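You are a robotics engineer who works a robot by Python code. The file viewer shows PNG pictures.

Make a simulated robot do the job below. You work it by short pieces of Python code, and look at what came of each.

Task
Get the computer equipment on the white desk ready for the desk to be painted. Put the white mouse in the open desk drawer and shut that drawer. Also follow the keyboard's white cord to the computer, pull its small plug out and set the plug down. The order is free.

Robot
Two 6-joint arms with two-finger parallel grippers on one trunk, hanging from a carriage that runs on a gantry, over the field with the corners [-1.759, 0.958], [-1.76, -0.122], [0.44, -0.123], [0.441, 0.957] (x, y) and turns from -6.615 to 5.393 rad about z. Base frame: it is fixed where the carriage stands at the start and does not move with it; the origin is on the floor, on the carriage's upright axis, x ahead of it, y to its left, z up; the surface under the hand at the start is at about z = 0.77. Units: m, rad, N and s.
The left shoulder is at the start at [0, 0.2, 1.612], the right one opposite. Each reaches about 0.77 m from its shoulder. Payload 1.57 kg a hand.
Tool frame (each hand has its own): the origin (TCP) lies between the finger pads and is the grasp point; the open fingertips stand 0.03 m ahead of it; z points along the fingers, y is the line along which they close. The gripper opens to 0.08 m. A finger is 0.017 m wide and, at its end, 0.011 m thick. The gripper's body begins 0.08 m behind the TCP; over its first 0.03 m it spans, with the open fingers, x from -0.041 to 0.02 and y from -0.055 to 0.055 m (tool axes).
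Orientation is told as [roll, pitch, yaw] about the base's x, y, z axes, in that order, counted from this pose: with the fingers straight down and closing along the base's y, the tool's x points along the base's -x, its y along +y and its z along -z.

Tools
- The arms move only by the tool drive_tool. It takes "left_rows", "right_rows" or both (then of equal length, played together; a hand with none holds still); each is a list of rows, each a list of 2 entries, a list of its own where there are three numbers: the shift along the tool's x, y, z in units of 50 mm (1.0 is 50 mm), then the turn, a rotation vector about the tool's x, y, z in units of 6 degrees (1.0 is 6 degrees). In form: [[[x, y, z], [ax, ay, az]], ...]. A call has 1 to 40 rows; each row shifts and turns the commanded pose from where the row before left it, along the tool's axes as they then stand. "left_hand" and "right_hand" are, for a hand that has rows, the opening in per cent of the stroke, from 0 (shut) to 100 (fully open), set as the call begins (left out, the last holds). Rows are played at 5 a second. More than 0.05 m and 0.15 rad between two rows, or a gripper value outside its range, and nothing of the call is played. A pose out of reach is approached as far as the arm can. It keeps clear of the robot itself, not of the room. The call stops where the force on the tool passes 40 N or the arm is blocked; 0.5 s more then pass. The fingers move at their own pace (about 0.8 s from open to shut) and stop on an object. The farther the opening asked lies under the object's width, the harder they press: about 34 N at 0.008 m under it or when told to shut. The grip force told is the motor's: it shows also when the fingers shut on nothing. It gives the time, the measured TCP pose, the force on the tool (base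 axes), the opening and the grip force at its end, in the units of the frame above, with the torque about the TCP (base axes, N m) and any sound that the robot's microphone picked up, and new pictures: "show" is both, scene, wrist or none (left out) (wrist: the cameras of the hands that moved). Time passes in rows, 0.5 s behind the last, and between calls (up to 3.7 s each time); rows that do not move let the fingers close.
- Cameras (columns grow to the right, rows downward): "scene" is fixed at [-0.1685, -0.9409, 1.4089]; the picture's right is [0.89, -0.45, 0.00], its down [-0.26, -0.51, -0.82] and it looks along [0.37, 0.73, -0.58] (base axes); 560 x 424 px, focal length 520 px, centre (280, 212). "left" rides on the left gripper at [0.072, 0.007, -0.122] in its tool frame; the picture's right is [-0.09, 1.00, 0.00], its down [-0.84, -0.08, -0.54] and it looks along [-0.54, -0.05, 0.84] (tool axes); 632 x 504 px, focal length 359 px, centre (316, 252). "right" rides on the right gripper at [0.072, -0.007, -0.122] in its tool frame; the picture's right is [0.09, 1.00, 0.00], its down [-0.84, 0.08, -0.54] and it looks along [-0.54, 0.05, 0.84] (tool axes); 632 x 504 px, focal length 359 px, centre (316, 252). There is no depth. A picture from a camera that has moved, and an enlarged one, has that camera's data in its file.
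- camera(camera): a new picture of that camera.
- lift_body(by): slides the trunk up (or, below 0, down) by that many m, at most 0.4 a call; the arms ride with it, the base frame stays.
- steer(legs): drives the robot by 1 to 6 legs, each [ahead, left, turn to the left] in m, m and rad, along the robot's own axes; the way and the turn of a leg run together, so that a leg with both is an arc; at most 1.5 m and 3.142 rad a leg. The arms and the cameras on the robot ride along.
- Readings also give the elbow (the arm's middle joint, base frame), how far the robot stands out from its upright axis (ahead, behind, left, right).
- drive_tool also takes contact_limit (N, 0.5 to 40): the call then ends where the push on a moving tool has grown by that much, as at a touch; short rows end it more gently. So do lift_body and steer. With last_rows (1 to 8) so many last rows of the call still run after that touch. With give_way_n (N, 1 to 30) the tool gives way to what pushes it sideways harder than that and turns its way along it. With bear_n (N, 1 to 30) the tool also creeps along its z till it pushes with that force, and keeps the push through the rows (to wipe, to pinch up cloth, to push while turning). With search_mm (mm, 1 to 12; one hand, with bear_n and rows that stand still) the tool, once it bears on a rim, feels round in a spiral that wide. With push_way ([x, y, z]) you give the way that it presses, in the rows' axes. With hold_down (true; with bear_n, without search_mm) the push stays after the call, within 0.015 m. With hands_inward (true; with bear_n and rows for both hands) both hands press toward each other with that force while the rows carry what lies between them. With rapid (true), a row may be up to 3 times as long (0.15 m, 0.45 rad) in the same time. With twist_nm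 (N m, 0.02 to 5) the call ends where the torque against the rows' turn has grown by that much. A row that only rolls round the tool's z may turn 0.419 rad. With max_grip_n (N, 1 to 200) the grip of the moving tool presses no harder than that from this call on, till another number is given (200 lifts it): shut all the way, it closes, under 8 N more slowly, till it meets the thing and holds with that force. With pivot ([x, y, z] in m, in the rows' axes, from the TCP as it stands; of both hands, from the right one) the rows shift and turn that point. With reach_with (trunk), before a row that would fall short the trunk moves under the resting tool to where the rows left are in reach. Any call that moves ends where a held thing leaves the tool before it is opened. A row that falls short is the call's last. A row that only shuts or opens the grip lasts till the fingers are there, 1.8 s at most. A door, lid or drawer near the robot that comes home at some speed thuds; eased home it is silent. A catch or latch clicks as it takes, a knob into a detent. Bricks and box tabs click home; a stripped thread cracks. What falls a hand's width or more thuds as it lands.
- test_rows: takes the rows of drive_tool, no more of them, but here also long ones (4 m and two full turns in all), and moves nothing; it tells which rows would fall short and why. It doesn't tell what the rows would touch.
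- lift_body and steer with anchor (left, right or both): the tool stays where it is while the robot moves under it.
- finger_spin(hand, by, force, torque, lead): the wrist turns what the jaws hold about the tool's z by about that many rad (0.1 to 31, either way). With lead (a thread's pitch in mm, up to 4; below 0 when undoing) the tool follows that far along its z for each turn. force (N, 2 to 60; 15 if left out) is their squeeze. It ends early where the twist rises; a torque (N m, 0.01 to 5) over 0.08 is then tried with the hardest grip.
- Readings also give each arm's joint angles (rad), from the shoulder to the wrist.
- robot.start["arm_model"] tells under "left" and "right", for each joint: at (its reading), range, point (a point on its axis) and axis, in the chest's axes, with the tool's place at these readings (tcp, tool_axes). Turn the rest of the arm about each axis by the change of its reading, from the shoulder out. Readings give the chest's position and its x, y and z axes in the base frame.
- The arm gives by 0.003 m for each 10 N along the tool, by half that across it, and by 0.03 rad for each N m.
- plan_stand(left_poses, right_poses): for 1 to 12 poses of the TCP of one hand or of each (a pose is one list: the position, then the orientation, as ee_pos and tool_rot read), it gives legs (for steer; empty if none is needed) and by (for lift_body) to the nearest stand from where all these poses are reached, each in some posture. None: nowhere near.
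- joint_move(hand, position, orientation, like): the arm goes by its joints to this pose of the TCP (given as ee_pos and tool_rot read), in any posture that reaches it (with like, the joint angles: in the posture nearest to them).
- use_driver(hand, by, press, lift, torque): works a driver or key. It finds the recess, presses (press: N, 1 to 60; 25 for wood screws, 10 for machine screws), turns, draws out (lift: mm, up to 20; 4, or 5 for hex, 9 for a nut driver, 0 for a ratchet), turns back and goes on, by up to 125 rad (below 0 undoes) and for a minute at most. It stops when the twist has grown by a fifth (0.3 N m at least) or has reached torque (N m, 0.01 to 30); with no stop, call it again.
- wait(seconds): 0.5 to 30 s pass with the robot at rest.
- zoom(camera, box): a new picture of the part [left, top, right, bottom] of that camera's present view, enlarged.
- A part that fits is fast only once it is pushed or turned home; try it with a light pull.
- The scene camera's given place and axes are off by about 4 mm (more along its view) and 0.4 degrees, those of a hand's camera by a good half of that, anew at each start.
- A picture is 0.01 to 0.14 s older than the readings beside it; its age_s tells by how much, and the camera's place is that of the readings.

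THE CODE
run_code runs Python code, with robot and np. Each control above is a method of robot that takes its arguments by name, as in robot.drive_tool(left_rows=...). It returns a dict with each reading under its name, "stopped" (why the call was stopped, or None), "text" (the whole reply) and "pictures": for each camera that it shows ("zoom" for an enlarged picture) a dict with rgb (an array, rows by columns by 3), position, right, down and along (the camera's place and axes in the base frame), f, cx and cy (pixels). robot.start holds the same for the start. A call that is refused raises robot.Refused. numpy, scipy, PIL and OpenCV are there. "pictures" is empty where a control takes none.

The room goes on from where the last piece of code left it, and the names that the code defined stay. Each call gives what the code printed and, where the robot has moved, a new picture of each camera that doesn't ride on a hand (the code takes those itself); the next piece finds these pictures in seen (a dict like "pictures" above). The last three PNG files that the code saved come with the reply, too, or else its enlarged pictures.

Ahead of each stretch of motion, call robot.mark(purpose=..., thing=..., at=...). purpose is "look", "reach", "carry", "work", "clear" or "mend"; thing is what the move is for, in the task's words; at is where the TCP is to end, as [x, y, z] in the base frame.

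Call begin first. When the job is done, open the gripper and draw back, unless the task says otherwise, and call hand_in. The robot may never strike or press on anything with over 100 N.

Request:
begin()

```text
The code runs in /workdir/runs/start0.
time_s: 0.0
left_ee_pos: [0.2313, 0.1995, 0.9893]
left_tool_rot: [0.0, -0.501, 0.0]
left_wrist_force: [-0.6, -0.4, -1.0]
left_torque: [0.01, 0.04, -0.02]
left_grip_width: 0.08
left_grasp_force: 0.1
left_joint angles: [0.0, -0.367, 0.0, 1.497, 0.0, -0.632, 0.0]
left_elbow: [-0.0756, 0.2008, 1.3149]
right_ee_pos: [0.3272, -0.3677, 0.9893]
right_tool_rot: [-0.001, 0.002, 0.002]
right_wrist_force: [1.2, 0.5, 0.3]
right_torque: [0.02, 0.04, 0.01]
right_grip_width: 0.08
right_grasp_force: 0.0
right_joint angles: [0.475, 0.581, 0.0, 0.379, 0.0, -0.96, -0.475]
right_elbow: [0.1747, -0.2899, 1.3759]
trunk travel left (down, up): [-0.611, 0.025]
robot x, y, heading: [-0.0003, -0.0005, 0.001]
stands out: [0.376, 0.136, 0.263, 0.422]
chest position: [-0.0003, -0.0003, 1.6116]
chest axes: [[1.0, 0.0, 0.0], [0.0, 1.0, 0.0], [0.0, 0.0, 1.0]]
at 0 s; pictures: scene
```

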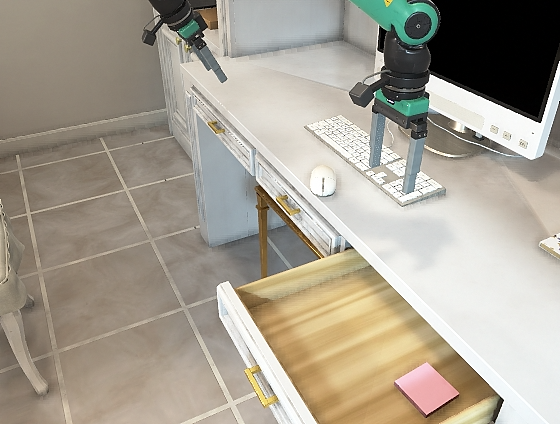

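```python
from PIL import Image
import json
def save(p,name,scale=1):
    im=Image.fromarray(np.asarray(p['rgb']).astype(np.uint8))
    if scale!=1: im=im.resize((int(im.width*scale),int(im.height*scale)),Image.LANCZOS)
    im.save(name)
print(robot.start.keys())
print(robot.start['arm_model'])
L=robot.camera(camera='left'); R=robot.camera(camera='right'); S=robot.camera(camera='scene')
pl0=L['pictures']['left'];pr0=R['pictures']['right'];ps0=S['pictures']['scene']
save(pl0,'l.png',1.5);save(pr0,'r.png',1.5);save(ps0,'s.png',2)
for p in (pl0,pr0,ps0): print({k:v for k,v in p.items() if k!='rgb'})
```

```text
dict_keys(['stopped', 'text', 'time_s', 'left_ee_pos', 'left_tool_rot', 'left_wrist_force', 'left_torque', 'left_grip_width', 'left_grasp_force', 'left_joint angles', 'left_elbow', 'right_ee_pos', 'right_tool_rot', 'right_wrist_force', 'right_torque', 'right_grip_width', 'right_grasp_force', 'right_joint angles', 'right_elbow', 'trunk travel left (down, up)', 'robot x, y, heading', 'stands out', 'chest position', 'chest axes', 'pictures', 'arm_model'])
{'left': {'at': [0.0, -0.366, 0.0, 1.49732, 0.0, -0.63111, -0.00017], 'range': [[-1.8675, 1.8675], [-1.15192, 2.16421], [0.0, 0.0], [0.03491, 2.56563], [-2.86234, 2.86234], [-0.95993, 2.00713], [-3.00197, 3.00197]], 'point': [[0.0, 0.1996, 0.0952], [0.0, 0.1996, 0.0], [-0.0325, 0.1996, -0.0848], [-0.0772, 0.1996, -0.2948], [-0.0234, 0.1996, -0.357], [0.1213, 0.1996, -0.4251], [0.1549, 0.1996, -0.4865]], 'axis': [[0.0, 0.0, 1.0], [0.0, -1.0, 0.0], [0.0, 0.0, 0.0], [0.0, -1.0, 0.0], [-0.905, 0.0, 0.4255], [0.0, -1.0, 0.0001], [-0.4796, 0.0001, 0.8775]], 'slides': [False, False, False, False, False, False, False], 'tcp': [0.2292, 0.1996, -0.6225], 'tool_axes': [[-0.8775, 0.0, -0.4796], [0.0001, 1.0, 0.0], [0.4796, -0.0001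, -0.8775]]}, 'right': {'at': [0.47403, 0.58067, 0.0, 0.37926, 0.0, -0.95993, -0.47403], 'range': [[-1.8675, 1.8675], [-1.15192, 2.16421], [0.0, 0.0], [0.03491, 2.56563], [-2.86234, 2.86234], [-0.95993, 2.00713], [-3.00197, 3.00197]], 'point': [[0.0, -0.1996, 0.0952], [0.0, -0.1996, 0.0], [0.0444, -0.2223, -0.076], [0.1727, -0.2882, -0.2349], [0.2105, -0.3076, -0.3054], [0.327, -0.3674, -0.3971], [0.327, -0.3674, -0.4671]], 'axis': [[0.0, 0.0, -1.0], [-0.4565, -0.8897, 0.0], [0.0, 0.0, 0.0], [-0.4565, -0.8897, 0.0], [0.7288, -0.374, -0.5735], [-0.4565, -0.8897, 0.0], [0.0, -0.0001, -1.0]], 'slides': [False, False, False, False, False, False, False], 'tcp': [0.327, -0.3674, -0.6221], 'tool_axes': [[-1.0, 0.0, 0.0], [0.0, 1.0, -0.0001], [0.0, -0.0001, -1.0]]}}
{'position': array([0.1068, 0.2073, 1.0619]), 'right': array([0.0804, 0.9958, 0.043 ]), 'down': array([ 0.4754, -0.0763,  0.8765]), 'along': array([ 0.8761, -0.05  , -0.4795]), 'f': 358.7, 'cx': 316.0, 'cy': 252.0, 'age_s': 0.029}
{'position': array([ 0.2532, -0.375 ,  1.1121]), 'right': array([-9.320e-02,  9.956e-01,  1.000e-04]), 'down': array([0.8377, 0.0783, 0.5404]), 'along': array([ 0.538 ,  0.0505, -0.8414]), 'f': 358.7, 'cx': 316.0, 'cy': 252.0, 'age_s': 0.031}
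{'position': array([-0.1685, -0.9409,  1.4089]), 'right': array([ 0.8919, -0.4522,  0.    ]), 'down': array([-0.2608, -0.5144, -0.8169]), 'along': array([ 0.3694,  0.7286, -0.5767]), 'f': 520.2, 'cx': 280.0, 'cy': 212.0, 'age_s': 0.03}
at 0 s; pictures: l.png, r.png, s.png
```

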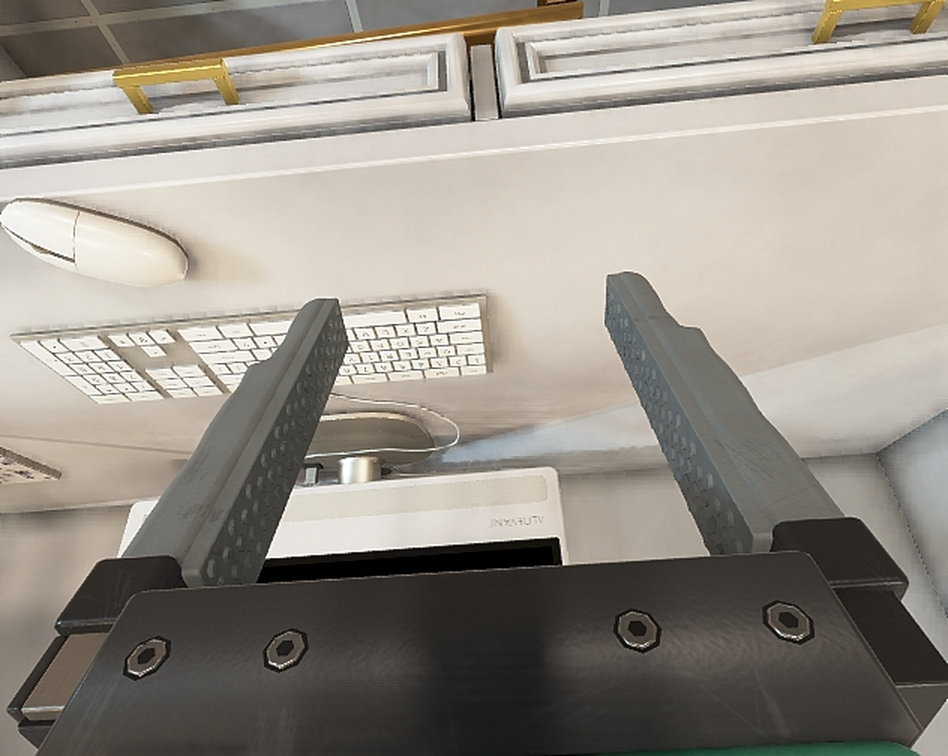

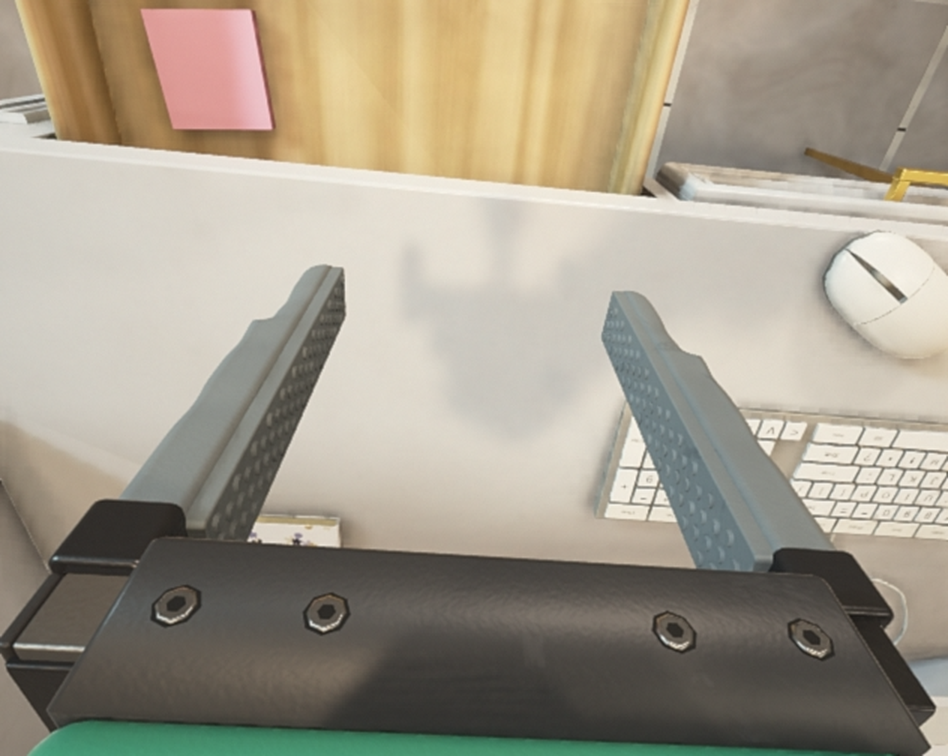

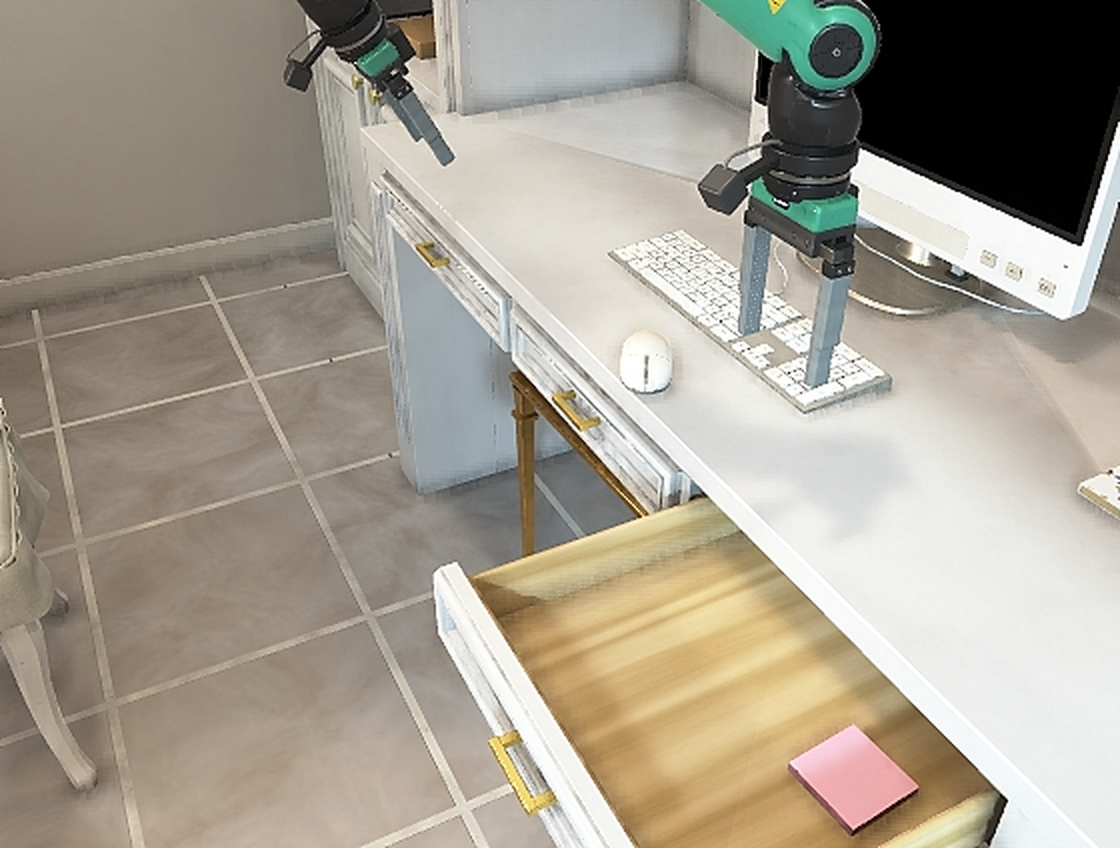

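```python
z1=robot.zoom(camera='scene',box=[400,80,560,200])['pictures']['zoom']
z2=robot.zoom(camera='left',box=[60,230,340,400])['pictures']['zoom']
z3=robot.zoom(camera='scene',box=[280,140,380,215])['pictures']['zoom']
print(z1['rgb'].shape,{k:v for k,v in z1.items() if k!='rgb'})
save(z1,'a.png',1.5);save(z2,'b.png',1.5);save(z3,'c.png',1.5)
```

```text
(424, 560, 3) {'position': array([-0.1685, -0.9409,  1.4089]), 'right': array([ 0.8919, -0.4522,  0.    ]), 'down': array([-0.2608, -0.5144, -0.8169]), 'along': array([ 0.3694,  0.7286, -0.5767]), 'f': 1820.6, 'cx': -420.0, 'cy': 464.0, 'age_s': 0.03}
at 0 s; pictures: a.png, b.png, c.png
```

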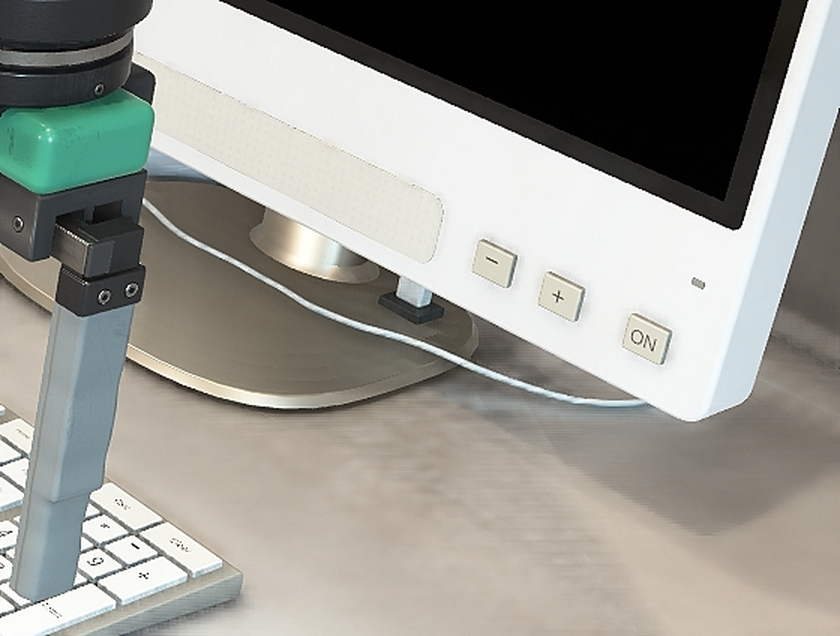

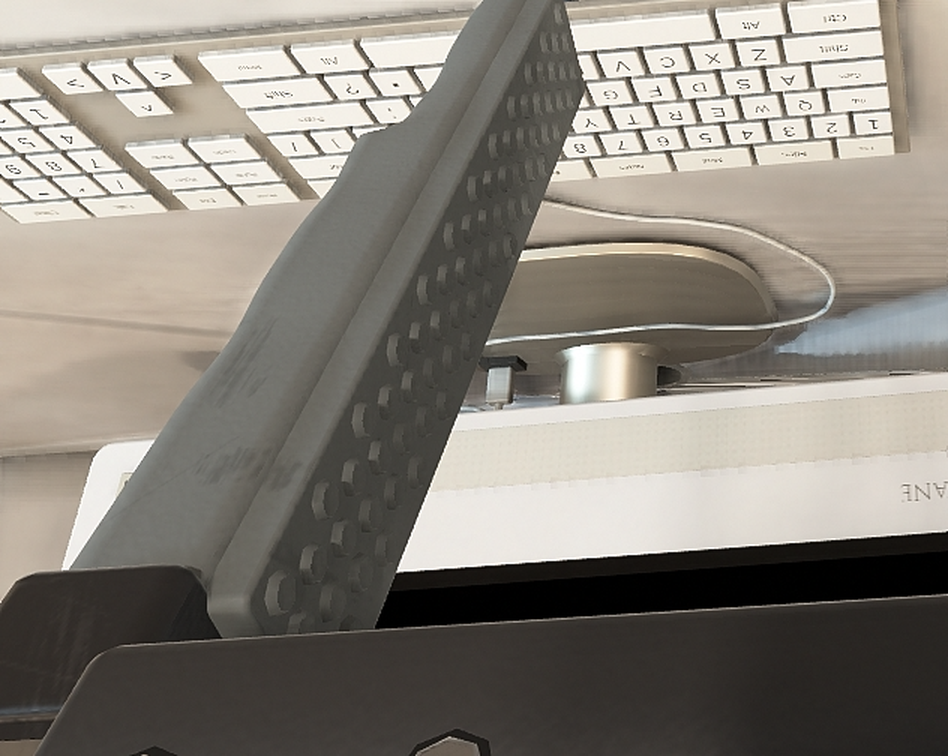

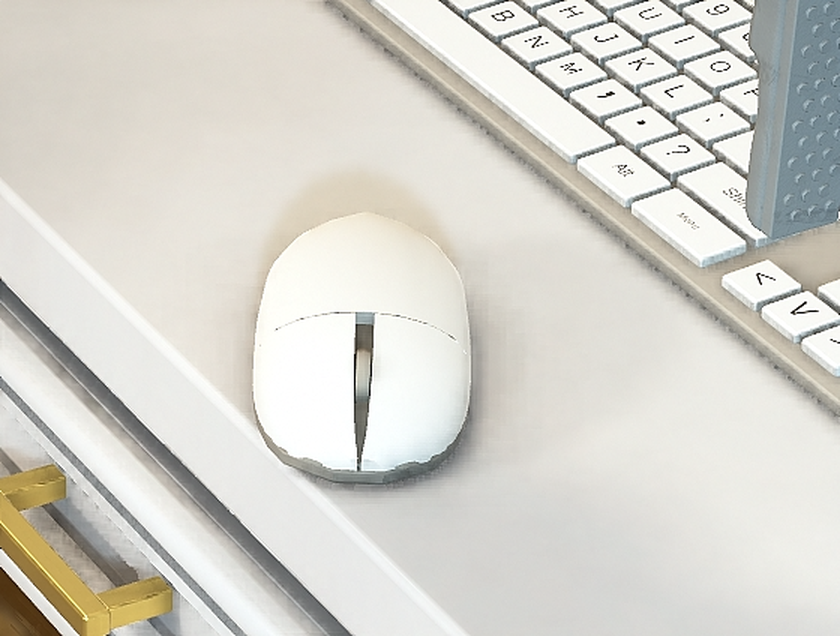

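```python
z4=robot.zoom(camera='scene',box=[440,110,533,180])['pictures']['zoom']
z5=robot.zoom(camera='left',box=[170,275,270,355])['pictures']['zoom']
z6=robot.zoom(camera='right',box=[500,130,632,260])['pictures']['zoom']
save(z4,'a.png',2);save(z5,'b.png',1.5);save(z6,'c.png',1.5)
for z in (z4,z5,z6): print(z['rgb'].shape,z['f'],z['cx'],z['cy'])
```

```text
(424, 560, 3) 3132.3 -963.4 615.4
(504, 632, 3) 2259.5 920.8 -144.9
(504, 632, 3) 1390.5 -593.1 473.0
at 0 s; pictures: a.png, b.png, c.png
```

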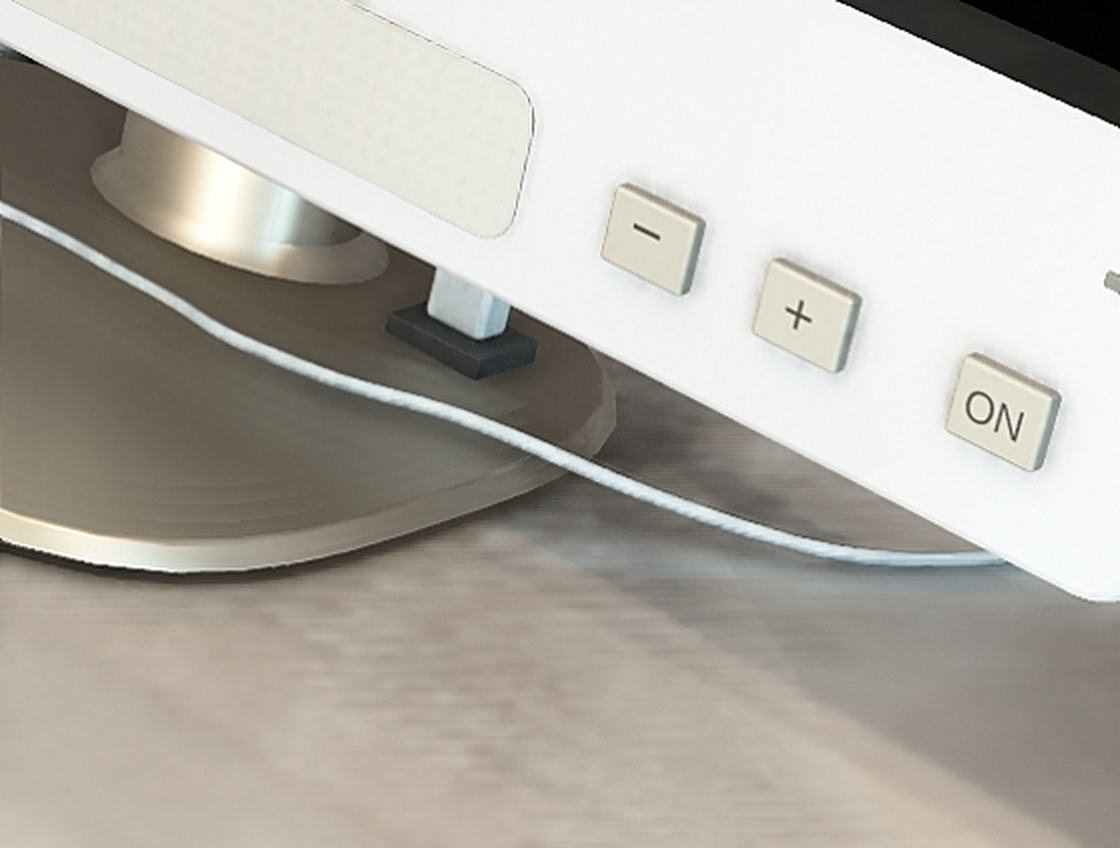

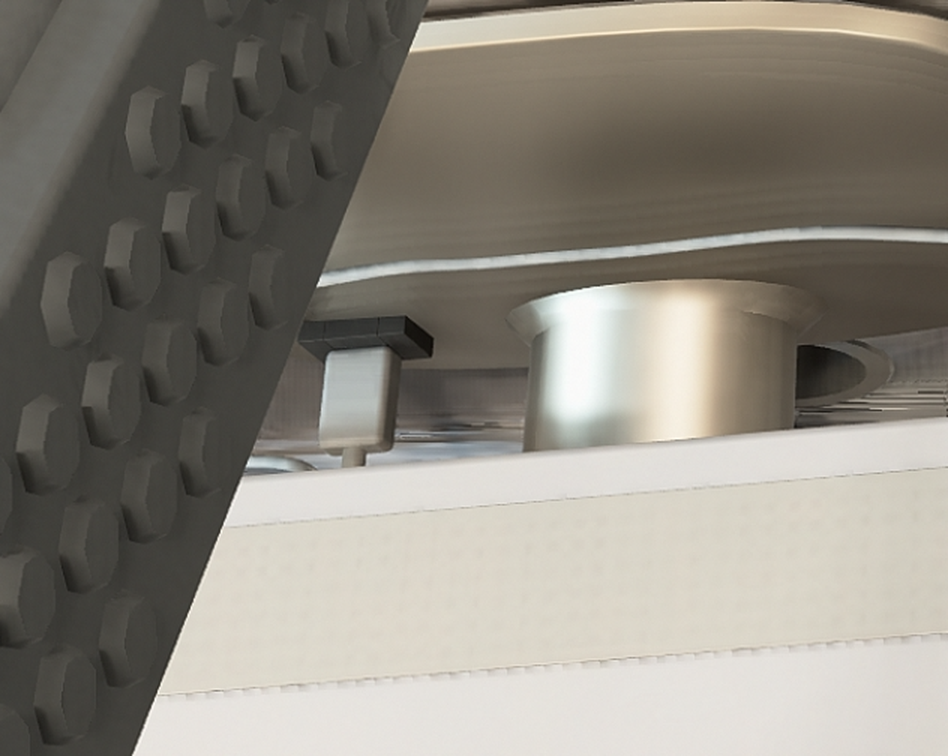

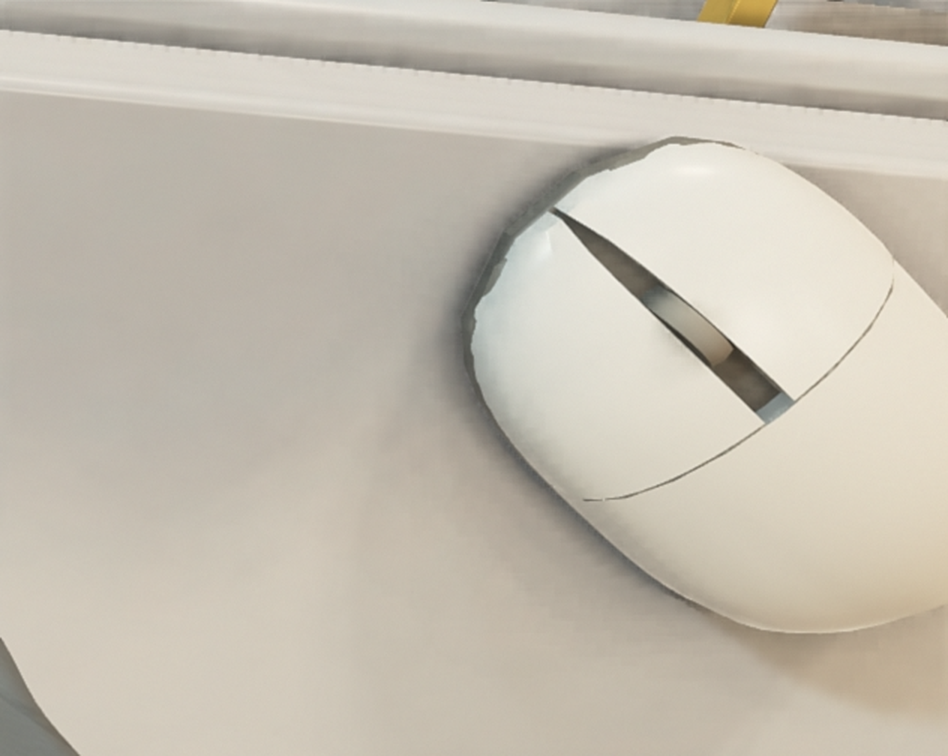

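```python
np.set_printoptions(precision=4,suppress=True)
def ray(p,u,v,s=1):
    u=u/s;v=v/s
    d=np.array(p['along'])+np.array(p['right'])*(u-p['cx'])/p['f']+np.array(p['down'])*(v-p['cy'])/p['f']
    return np.array(p['position']),d/np.linalg.norm(d)
def onz(r,z):
    o,d=r;return o+d*(z-o[2])/d[2]
def onx(r,x):
    o,d=r;return o+d*(x-o[0])/d[0]
def ony(r,y):
    o,d=r;return o+d*(y-o[1])/d[1]
def tri(*rs):
    A=np.zeros((3,3));b=np.zeros(3)
    for o,d in rs:
        M=np.eye(3)-np.outer(d,d);A+=M;b+=M@o
    x=np.linalg.solve(A,b)
    return x,[round(float(np.linalg.norm(np.cross(x-o,d))),4) for o,d in rs]
def proj(p,X,s=1):
    d=np.array(X)-np.array(p['position']);z=d@np.array(p['along'])
    return np.array([p['cx']+p['f']*(d@np.array(p['right']))/z,p['cy']+p['f']*(d@np.array(p['down']))/z])*s
print('socket top front-left(+y)',tri(ray(z4,388,315,2),ray(z5,405,333,1.5)))
print('socket bot front-left(+y)',tri(ray(z4,387,331,2),ray(z5,405,317,1.5)))
print('plug base front-left',tri(ray(z4,427,312,2),ray(z5,388,347,1.5)))
print('plug base front-right',tri(ray(z4,477,340,2),ray(z5,326,351,1.5)))
print('kbd corner front +y',tri(ray(ps0,609,254,2),ray(pl0,487,294,1.5)))
print('kbd corner front -y',tri(ray(ps0,805,410,2),ray(pl0,10,335,1.5),ray(pr0,625,400,1.5)))
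print('kbd corner back -y',tri(ray(ps0,891,380,2),ray(pr0,597,516,1.5)))
print('mouse groove back',tri(ray(z3,365,313,1.5),ray(z6,779,413,1.5),ray(pl0,75,260,1.5)))
print('mouse groove front',tri(ray(z3,358,470,1.5),ray(z6,553,209,1.5)))
print('screen low corner -y',tri(ray(z1,692,420,1.5),ray(z2,97,445,1.5)))
for n,uv in dict(edge1=(372,133),edge2=(660,420),edge3=(1050,800),back=(688,82),foot=(900,314)).items(): print(n,onz(ray(ps0,*uv,2),0.77))
for uv in [(0,197),(948,106),(880,452),(0,512),(500,468)]: print(onz(ray(pl0,*uv,1.5),0.77))
for uv in [(0,150),(830,228)]: print(onz(ray(pr0,*uv,1.5),0.77))
print('pad',tri(ray(ps0,853,726,2),ray(pr0,273,129,1.5)),tri(ray(ps0,790,765,2),ray(pr0,252,10,1.5)),tri(ray(ps0,917,787,2),ray(pr0,173,128,1.5)))
```

```text
socket top front-left(+y) (array([ 0.8412, -0.0689,  0.7843]), [0.0016, 0.0016])
socket bot front-left(+y) (array([ 0.8415, -0.0694,  0.7803]), [0.0014, 0.0014])
plug base front-left (array([ 0.8465, -0.0745,  0.7859]), [0.0012, 0.0012])
plug base front-right (array([ 0.8465, -0.0894,  0.7858]), [0.0011, 0.0011])
kbd corner front +y (array([0.4868, 0.2006, 0.7702]), [0.0007, 0.0007])
kbd corner front -y (array([ 0.4829, -0.2361,  0.7737]), [0.0023, 0.0013, 0.0034])
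kbd corner back -y (array([ 0.6072, -0.2314,  0.774 ]), [0.0014, 0.0014])
mouse groove back (array([ 0.3748, -0.0853,  0.7945]), [0.0009, 0.0023, 0.002])
mouse groove front (array([ 0.3481, -0.1274,  0.7767]), [0.0013, 0.0013])
screen low corner -y (array([ 0.7808, -0.2966,  0.8423]), [0.0002, 0.0002])
edge1 [0.3474 0.8098 0.77  ]
edge2 [ 0.3396 -0.1755  0.77  ]
edge3 [ 0.3409 -0.6993  0.77  ]
back [1.0026 0.8049 0.77  ]
foot [ 0.7285 -0.1132  0.77  ]
[ 0.3387 -0.1167  0.77  ]
[0.3399 0.493  0.77  ]
[1.0027 0.825  0.77  ]
[ 1.0083 -0.7162  0.77  ]
[0.9534 0.1944 0.77  ]
[ 0.3379 -0.6498  0.77  ]
[ 0.3369 -0.1379  0.77  ]
pad (array([ 0.3315, -0.5243,  0.6596]), [0.0017, 0.0017]) (array([ 0.2565, -0.5313,  0.6589]), [0.0024, 0.0024]) (array([ 0.3369, -0.5992,  0.6621]), [0.001, 0.001])
at 0 s; pictures: none, as the robot has not moved
```

```python
g1=robot.zoom(camera='scene',box=[320,0,480,120])['pictures']['zoom']
g2=robot.zoom(camera='scene',box=[320,85,480,205])['pictures']['zoom']
g3=robot.zoom(camera='scene',box=[125,0,245,90])['pictures']['zoom']
save(g1,'a.png',2);save(g2,'b.png',2);save(g3,'c.png',2)
```

```text
at 0 s; pictures: a.png, b.png, c.png
```

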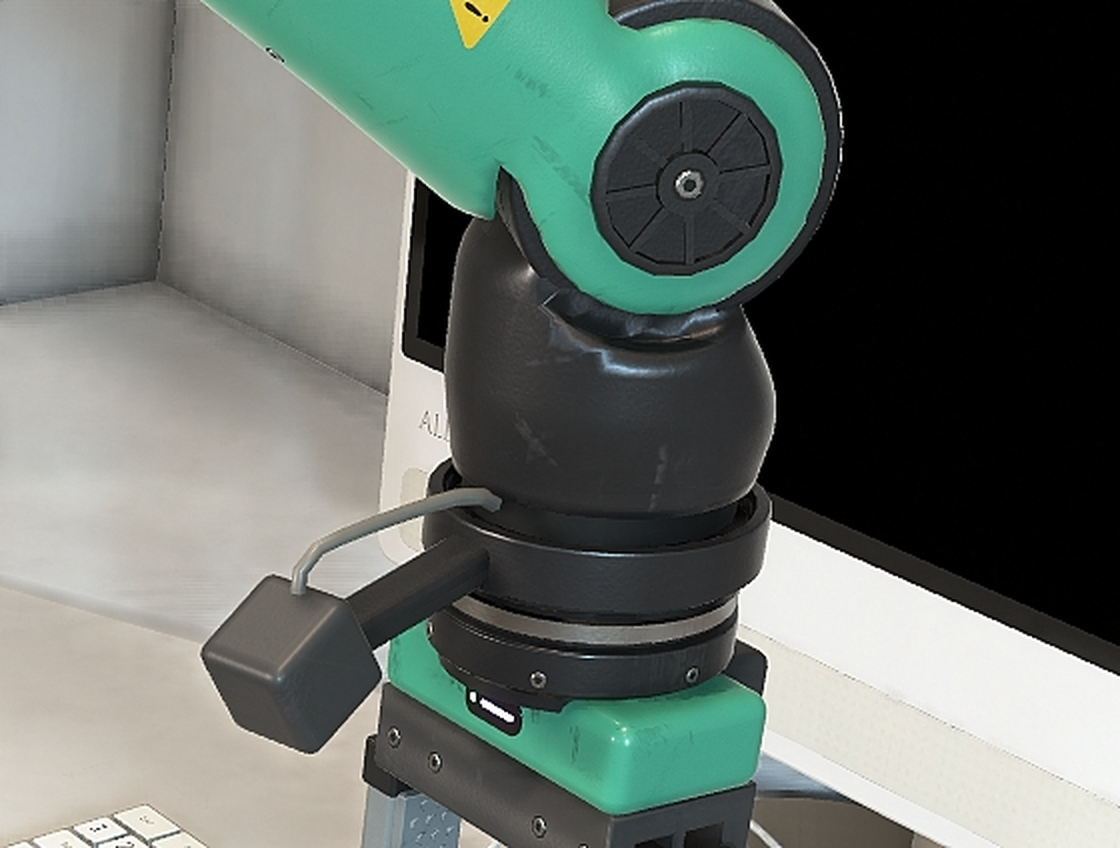

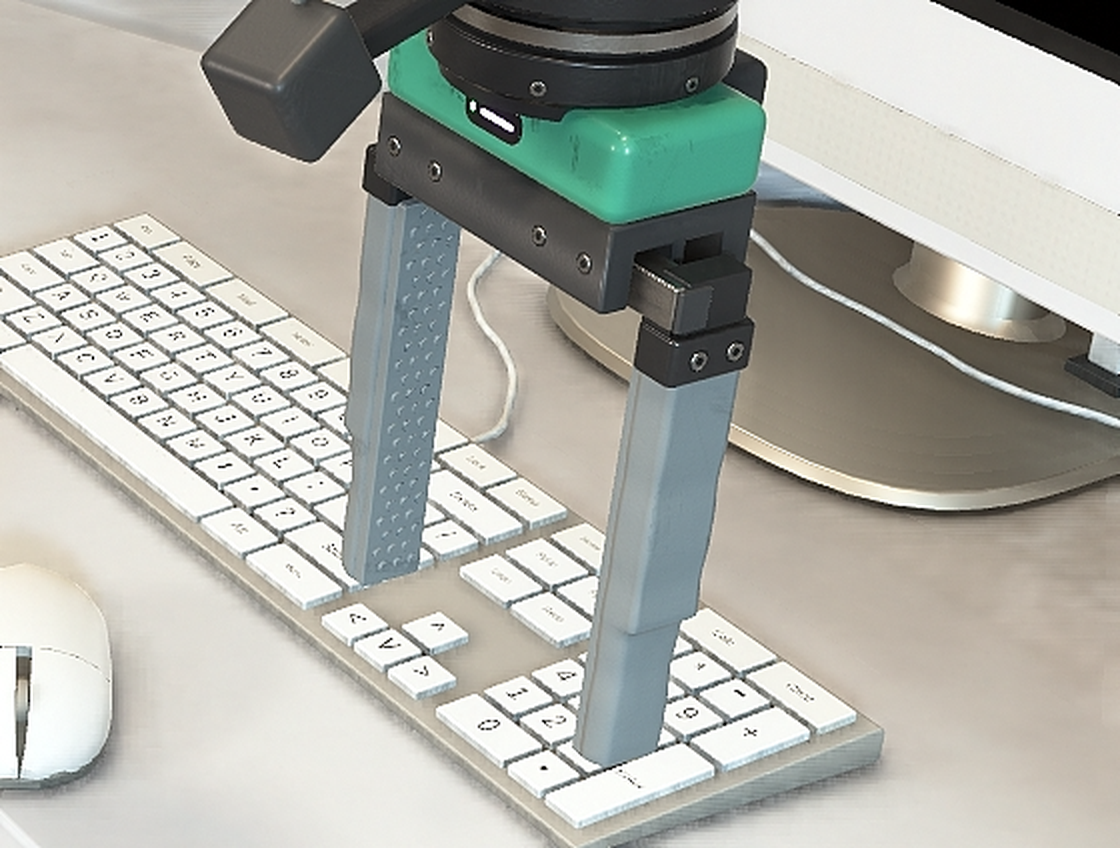

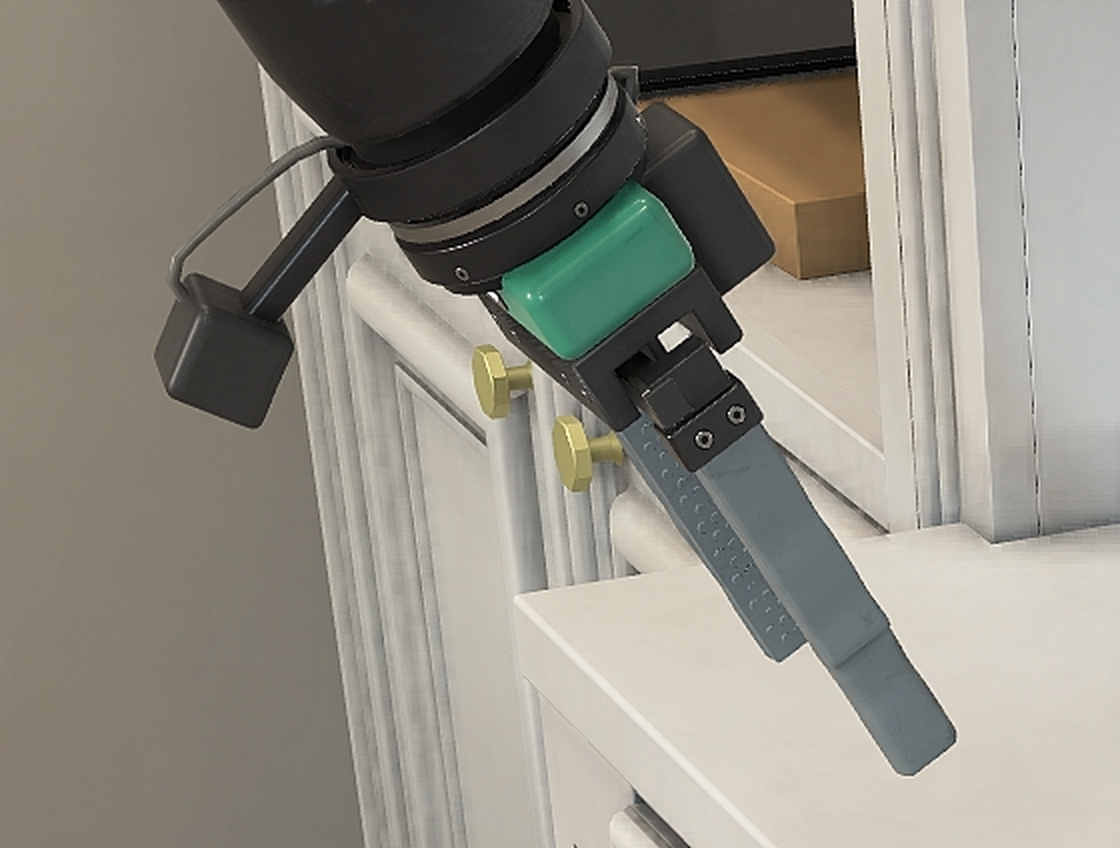

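```python
from scipy.spatial.transform import Rotation as Rot, Slerp
from scipy.optimize import least_squares
def axdist(r,c=(0.3272,-0.3677)):
    o,d=r; t=((np.array(c)-o[:2])@d[:2])/(d[:2]@d[:2]); P=o+t*d
    return round(np.linalg.norm(P[:2]-c),4), round(P[2]-0.9893,4)
for uv in [(775,410),(444,380),(770,520),(424,520),(843,130),(738,620),(202,655),(315,752)]: print(uv,axdist(ray(g1,*uv,2)))
for uv in [(660,387),(738,372),(625,632),(697,615),(600,765),(657,750)]: print(ony(ray(g2,*uv,2),-0.3677-0.052))
print('screen lower edge via plane intersection')
def planeof(r1,r2):
    n=np.cross(r1[1],r2[1]);n/=np.linalg.norm(n);return n,n@r1[0]
def onplane(r,pl):
    n,c=pl;o,d=r;return o+d*(c-n@o)/(n@d)
pl=planeof(ray(z4,0,42,2),ray(z4,1070,595,2))
for r in [ray(z5,245,477,1.5),ray(z5,948,418,1.5),ray(z2,140,438,1.5),ray(pl0,545,467,1.5)]: print(onplane(r,pl))
print('black screen lower-left corner',tri(ray(g1,404,348,2),ray(pl0,559,538,1.5)))
print('screen right edge', [ony(ray(z1,*uv,1.5),-0.297) for uv in [(712,405),(828,15)]], [ony(ray(z1,*uv,1.5),-0.297) for uv in [(752,392),(838,150)]])
print('foot',[onz(ray(z4,*uv,2),0.778) for uv in [(0,507),(170,543),(610,400),(590,345)]])
print('pole',[onz(ray(z5,*uv,1.5),0.78) for uv in [(510,320),(820,312),(670,280)]])
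print('plug top',[onx(ray(z5,*uv,1.5),0.8465) for uv in [(321,445),(383,443),(326,351),(388,347),(353,468)]])
print('plug side',[onz(ray(z4,*uv,2),0.7858) for uv in [(427,312),(477,340),(506,331)]])
print('cord',[onz(ray(z4,*uv,2),z) for uv,z in [((0,210),.78),((230,338),.78),((440,408),.78),((700,512),.775),((870,560),.772),((1000,560),.772)]])
# drawer
print('drawer +y side top', tri(ray(ps0,712,497,2),ray(pr0,640,195,1.5)))
pl=planeof(ray(ps0,470,579,2),ray(ps0,706,497,2))
print([onplane(ray(pr0,*uv,1.5),pl) for uv in [(690,0),(643,180)]])
print('closed handle',tri(ray(ps0,585,427,2),ray(pl0,116,76,1.5)),tri(ray(ps0,555,397,2),ray(pl0,222,64,1.5)))
print('closed front top corner',tri(ray(ps0,513,306,2),ray(pl0,467,105,1.5)))
for z in (0.72,0.735):
  print([onz(ray(ps0,*uv,2),z) for uv in [(434,572),(456,563),(628,847),(604,847),(1003,796)]])
print([onz(ray(ps0,*uv,2),0.68) for uv in [(492,742),(529,808),(517,733),(552,794)]])
d1=robot.zoom(camera='scene',box=[190,270,394,424])['pictures']['zoom']
d2=robot.zoom(camera='scene',box=[240,140,400,280])['pictures']['zoom']
d3=robot.zoom(camera='left',box=[0,100,140,210])['pictures']['zoom']
save(d1,'a.png',2);save(d2,'b.png',2);save(d3,'c.png',1.5)
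```

```text
(775, 410) (np.float64(0.0316), np.float64(0.1725))
(444, 380) (np.float64(0.0348), np.float64(0.1734))
(770, 520) (np.float64(0.0343), np.float64(0.1499))
(424, 520) (np.float64(0.0356), np.float64(0.1436))
(843, 130) (np.float64(0.0354), np.float64(0.2277))
(738, 620) (np.float64(0.0313), np.float64(0.1279))
(202, 655) (np.float64(0.0795), np.float64(0.112))
(315, 752) (np.float64(0.0533), np.float64(0.0904))
[ 0.3165 -0.4197  1.0556]
[ 0.3375 -0.4197  1.0543]
[ 0.3181 -0.4197  0.9954]
[ 0.3383 -0.4197  0.9943]
[ 0.3173 -0.4197  0.9608]
[ 0.3335 -0.4197  0.9601]
screen lower edge via plane intersection
[ 0.7616 -0.069   0.8445]
[0.7559 0.0771 0.8439]
[ 0.7749 -0.2665  0.8419]
[0.7499 0.2531 0.8428]
black screen lower-left corner (array([0.7553, 0.2605, 0.9282]), [0.0002, 0.0002])
screen right edge [array([ 0.7901, -0.297 ,  0.8471]), array([ 0.7842, -0.297 ,  1.0187])] [array([ 0.8138, -0.297 ,  0.8474]), array([ 0.8175, -0.297 ,  0.9565])]
foot [array([ 0.7129, -0.092 ,  0.778 ]), array([ 0.7339, -0.1199,  0.778 ]), array([ 0.8622, -0.1142,  0.778 ]), array([ 0.8775, -0.0932,  0.778 ])]
pole [array([ 0.8531, -0.0477,  0.78  ]), array([0.8621, 0.0245, 0.78  ]), array([ 0.8344, -0.0043,  0.78  ])]
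plug top [array([ 0.8465, -0.0877,  0.8098]), array([ 0.8465, -0.073 ,  0.8103]), array([ 0.8465, -0.089 ,  0.787 ]), array([ 0.8465, -0.0742,  0.7871]), array([ 0.8465, -0.0795,  0.8158])]
plug side [array([ 0.8445, -0.0761,  0.7858]), array([ 0.8445, -0.0909,  0.7858]), array([ 0.8532, -0.0906,  0.7858])]
cord [array([0.8044, 0.0137, 0.78  ]), array([ 0.8066, -0.0579,  0.78  ]), array([ 0.8238, -0.1031,  0.78  ]), array([ 0.8465, -0.156 ,  0.775 ]), array([ 0.8671, -0.1835,  0.772 ]), array([ 0.8912, -0.1957,  0.772 ])]
drawer +y side top (array([ 0.3462, -0.2551,  0.7214]), [0.0098, 0.0098])
[array([ 0.2239, -0.2431,  0.7047]), array([ 0.3312, -0.2448,  0.7071])]
closed handle (array([ 0.3179, -0.0458,  0.6847]), [0.0013, 0.0013]) (array([0.3169, 0.0307, 0.6835]), [0.0002, 0.0002])
closed front top corner (array([0.3375, 0.1985, 0.7257]), [0.0002, 0.0002])
[array([ 0.0545, -0.2348,  0.72  ]), array([ 0.078 , -0.2327,  0.72  ]), array([ 0.0753, -0.5696,  0.72  ]), array([ 0.0597, -0.5616,  0.72  ]), array([ 0.3516, -0.6617,  0.72  ])]
[array([ 0.0496, -0.2502,  0.735 ]), array([ 0.0726, -0.2481,  0.735 ]), array([ 0.07  , -0.5776,  0.735 ]), array([ 0.0548, -0.5699,  0.735 ]), array([ 0.3403, -0.6678,  0.735 ])]
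[array([ 0.0356, -0.4109,  0.68  ]), array([ 0.0361, -0.4826,  0.68  ]), array([ 0.0584, -0.412 ,  0.68  ]), array([ 0.0583, -0.4793,  0.68  ])]
at 0 s; pictures: a.png, b.png, c.png
```

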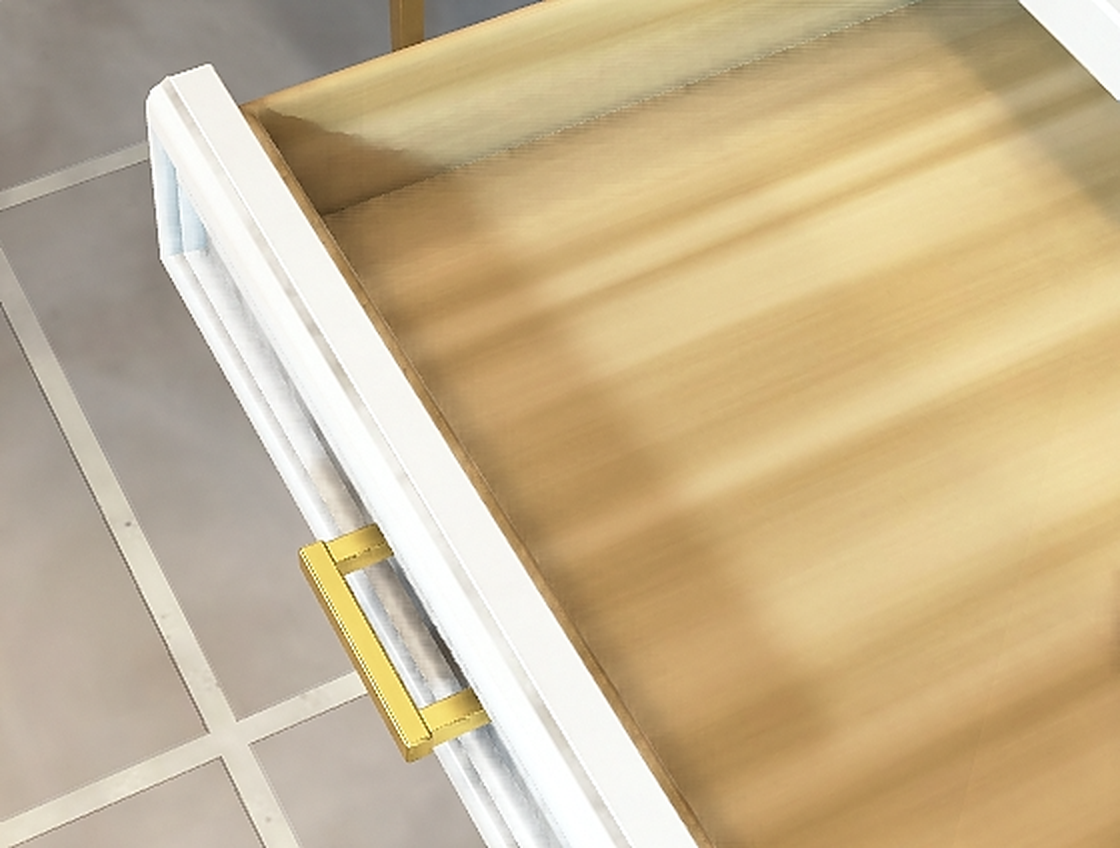

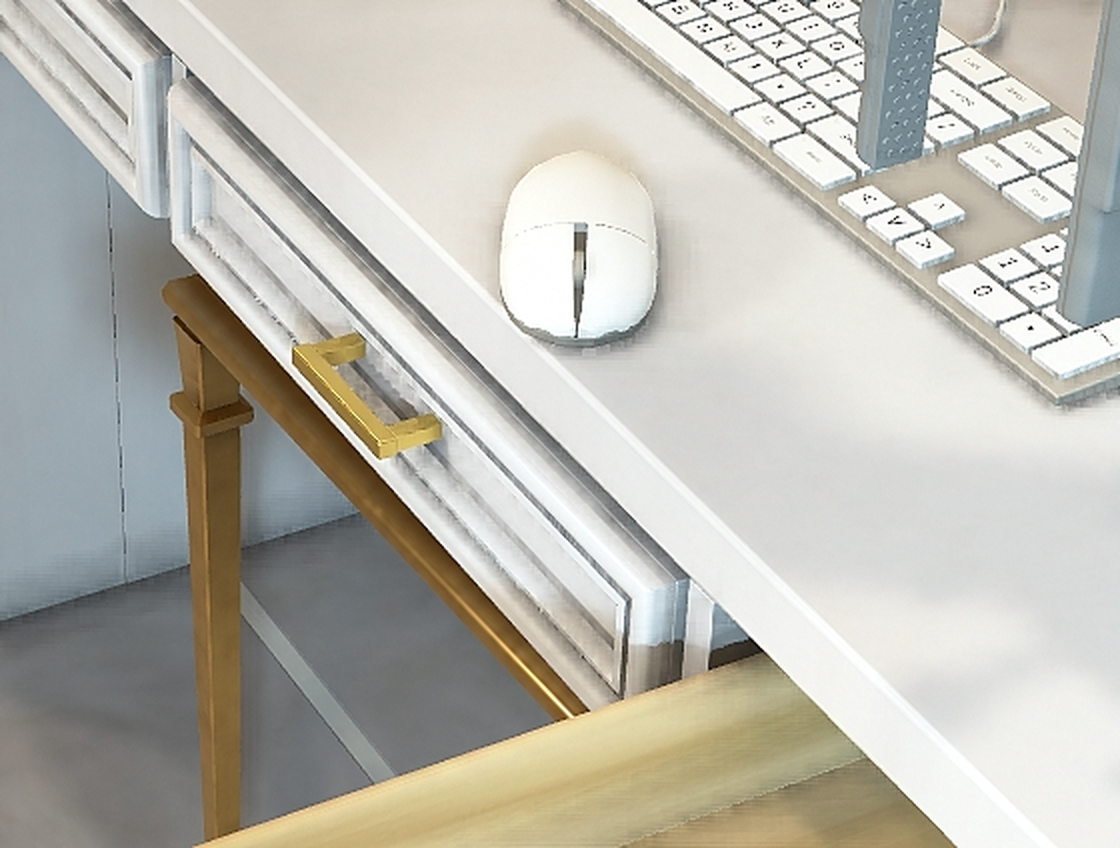

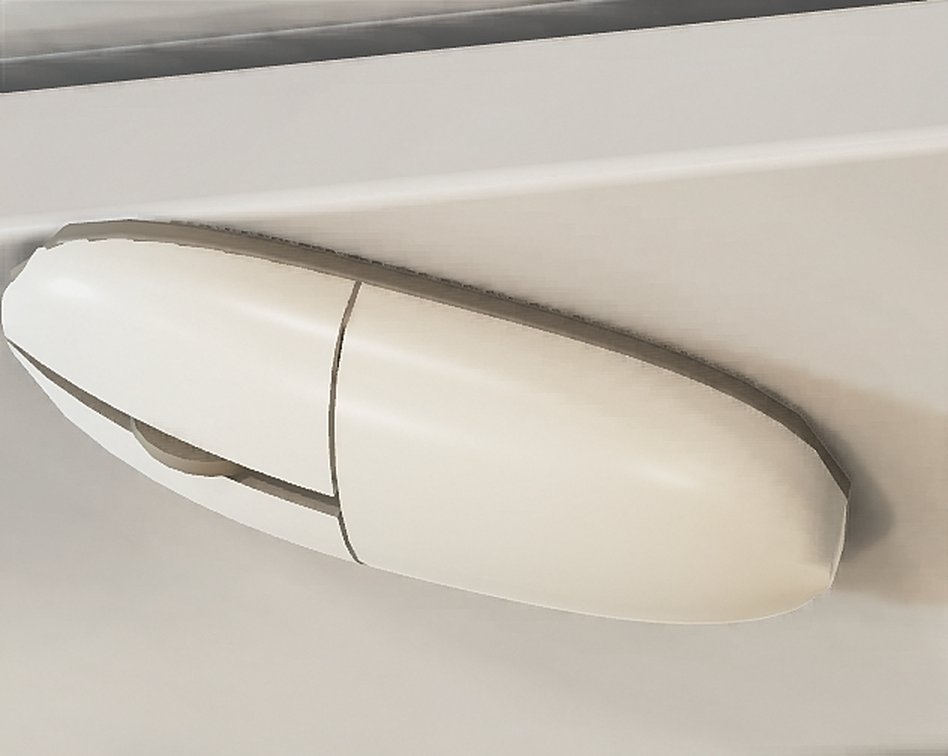

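```python
print('L',[onz(ray(d3,*uv,1.5),0.771) for uv in [(70,225),(140,220),(360,261),(560,312),(690,355),(800,410),(851,485)]])
print('R',[onz(ray(z6,*uv,1.5),0.776) for uv in [(553,205),(470,320),(490,420),(560,500),(680,595),(680,142),(800,175),(893,262)]])
print('S',[onz(ray(z3,*uv,1.5),0.776) for uv in [(254,370),(471,370),(358,472),(260,310),(467,310)]])
print('seam', tri(ray(d3,337,495,1.5),ray(z6,793,402,1.5),ray(z3,355,312,1.5)),tri(ray(d3,339,517,1.5),ray(z6,765,424,1.5),ray(z3,375,312,1.5)))
print('seam LR', tri(ray(d3,337,495,1.5),ray(z6,793,402,1.5)))
AM=robot.start['arm_model']
def fk(h,q,full=False):
    m=AM[h];R=np.eye(3);t=np.zeros(3);pts=[]
    for i in range(7):
        ax=np.array(m['axis'][i]);p=np.array(m['point'][i]);pts.append(R@p+t)
        if np.linalg.norm(ax)<.5: continue
        Ri=Rot.from_rotvec(ax/np.linalg.norm(ax)*(q[i]-m['at'][i])).as_matrix()
        t=t+R@(p-Ri@p);R=R@Ri
    P=R@np.array(m['tcp'])+t;A=R@np.array(m['tool_axes']).T
    return (P,A,pts) if full else (P,A)
R0=np.diag([-1.,1,-1])
def rpy2R(r): return Rot.from_euler('xyz',r).as_matrix()@R0
def R2rpy(R): return Rot.from_matrix(R@R0.T).as_euler('xyz')
idx=[0,1,3,4,5,6]
def ik(h,P,R,chest,q0,yaw=0):
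    Z=Rot.from_euler('z',yaw).as_matrix()
    Pc=Z.T@(np.array(P)-np.array(chest));Rc=Z.T@R
    rg=np.array(AM[h]['range'])[idx]
    def f(x):
        q=np.zeros(7);q[idx]=x;p,A=fk(h,q)
        return np.r_[p-Pc,0.2*Rot.from_matrix(A@Rc.T).as_rotvec()]
    x0=np.clip(np.array(q0,float)[idx],rg[:,0]+1e-3,rg[:,1]-1e-3)
    s=least_squares(f,x0,bounds=(rg[:,0],rg[:,1]),max_nfev=60)
    q=np.zeros(7);q[idx]=s.x
    return q,np.linalg.norm(s.fun),np.minimum(s.x-rg[:,0],rg[:,1]-s.x).min()
print(fk('left',robot.start['left_joint angles']),rpy2R(robot.start['left_tool_rot']))
```

```text
L [array([ 0.3404, -0.1069,  0.771 ]), array([ 0.3407, -0.0963,  0.771 ]), array([ 0.3518, -0.0708,  0.771 ]), array([ 0.3651, -0.0483,  0.771 ]), array([ 0.3762, -0.0342,  0.771 ]), array([ 0.39  , -0.0241,  0.771 ]), array([ 0.4081, -0.0256,  0.771 ])]
R [array([ 0.3469, -0.126 ,  0.776 ]), array([ 0.3676, -0.1307,  0.776 ]), array([ 0.3853, -0.1189,  0.776 ]), array([ 0.3992, -0.0993,  0.776 ]), array([ 0.416 , -0.0681,  0.776 ]), array([ 0.3348, -0.1103,  0.776 ]), array([ 0.3382, -0.0879,  0.776 ]), array([ 0.351 , -0.0644,  0.776 ])]
S [array([ 0.3493, -0.0725,  0.776 ]), array([ 0.402 , -0.0992,  0.776 ]), array([ 0.3488, -0.1287,  0.776 ]), array([ 0.3663, -0.046 ,  0.776 ]), array([ 0.4176, -0.072 ,  0.776 ])]
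seam (array([ 0.3726, -0.084 ,  0.7948]), [0.0022, 0.0024, 0.0007]) (array([ 0.3769, -0.0869,  0.7951]), [0.0023, 0.0026, 0.0009])
seam LR (array([ 0.3722, -0.0836,  0.7952]), [0.0022, 0.0022])
(array([ 0.2283,  0.1996, -0.6229]), array([[-0.8786, -0.    ,  0.4777],
       [-0.0002,  1.    , -0.0001],
       [-0.4777, -0.0001, -0.8786]])) [[-0.8771  0.      0.4803]
 [ 0.      1.      0.    ]
 [-0.4803  0.     -0.8771]]
at 0 s; pictures: none, as the robot has not moved
```

```python
D=np.deg2rad
def ori(yaw,tilt,lean=0): return rpy2R([D(lean),-D(tilt),D(yaw)])
qr0=robot.start['right_joint angles'];ql0=robot.start['left_joint angles']
def zr(h,P,R,q0,c=(0,0),yaw=0,zs=np.arange(1.2,1.64,0.01)):
    ok=[]
    for z in zs:
        q,e,m=ik(h,P,R,[c[0],c[1],z],q0,yaw)
        if e<5e-4: ok.append(z)
    return (round(min(ok),2),round(max(ok),2)) if ok else None
tipM=np.array([0.380,-0.075,0.776])
for t in (0,15,25,35):
    R=ori(59.4,t);print('mouse',t,zr('right',tipM-0.03*R[:,2],R,qr0))
    for yw in (30,0,-30):
        R=ori(yw,t);print('   drawer',yw,zr('right',np.array([0.21,-0.38,0.656])-0.03*R[:,2],R,qr0), 'above',zr('right',np.array([0.25,-0.33,0.80])-0.03*R[:,2],R,qr0))
for t,l in [(12,-15),(15,-25),(20,-20),(25,-10),(10,-30)]:
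    R=ori(0,t,l);print('push',t,l,R[:,2],[zr('right',np.array([x,-0.447,0.668])-0.03*R[:,2],R,[1.2,0.2,0,.6,0,-.6,-1.2]) for x in (0.0,0.1,0.2,0.31)])
```

```text
mouse 0 None
   drawer 30 (np.float64(1.36), np.float64(1.37)) above (np.float64(1.51), np.float64(1.51))
   drawer 0 (np.float64(1.36), np.float64(1.37)) above (np.float64(1.51), np.float64(1.51))
   drawer -30 (np.float64(1.36), np.float64(1.37)) above (np.float64(1.51), np.float64(1.51))
mouse 15 (np.float64(1.42), np.float64(1.43))
   drawer 30 (np.float64(1.36), np.float64(1.37)) above (np.float64(1.5), np.float64(1.52))
   drawer 0 (np.float64(1.34), np.float64(1.39)) above (np.float64(1.48), np.float64(1.53))
   drawer -30 (np.float64(1.32), np.float64(1.4)) above (np.float64(1.47), np.float64(1.54))
mouse 25 (np.float64(1.41), np.float64(1.44))
   drawer 30 (np.float64(1.36), np.float64(1.36)) above (np.float64(1.49), np.float64(1.51))
   drawer 0 (np.float64(1.33), np.float64(1.38)) above (np.float64(1.44), np.float64(1.53))
   drawer -30 (np.float64(1.27), np.float64(1.4)) above (np.float64(1.41), np.float64(1.54))
mouse 35 (np.float64(1.4), np.float64(1.43))
   drawer 30 None above (np.float64(1.49), np.float64(1.49))
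   drawer 0 (np.float64(1.32), np.float64(1.37)) above (np.float64(1.41), np.float64(1.52))
   drawer -30 (np.float64(1.2), np.float64(1.39)) above (np.float64(1.33), np.float64(1.53))
push 12 -15 [ 0.2008 -0.2588 -0.9448] [(np.float64(1.35), np.float64(1.41)), (np.float64(1.32), np.float64(1.41)), (np.float64(1.31), np.float64(1.39)), (np.float64(1.3), np.float64(1.35))]
push 15 -25 [ 0.2346 -0.4226 -0.8754] [None, (np.float64(1.25), np.float64(1.41)), (np.float64(1.26), np.float64(1.39)), (np.float64(1.27), np.float64(1.35))]
push 20 -20 [ 0.3214 -0.342  -0.883 ] [None, (np.float64(1.28), np.float64(1.41)), (np.float64(1.26), np.float64(1.39)), (np.float64(1.26), np.float64(1.35))]
push 25 -10 [ 0.4162 -0.1736 -0.8925] [None, (np.float64(1.35), np.float64(1.39)), (np.float64(1.3), np.float64(1.39)), (np.float64(1.27), np.float64(1.35))]
push 10 -30 [ 0.1504 -0.5    -0.8529] [None, (np.float64(1.23), np.float64(1.41)), (np.float64(1.27), np.float64(1.38)), (np.float64(1.28), np.float64(1.33))]
at 0 s; pictures: none, as the robot has not moved
```

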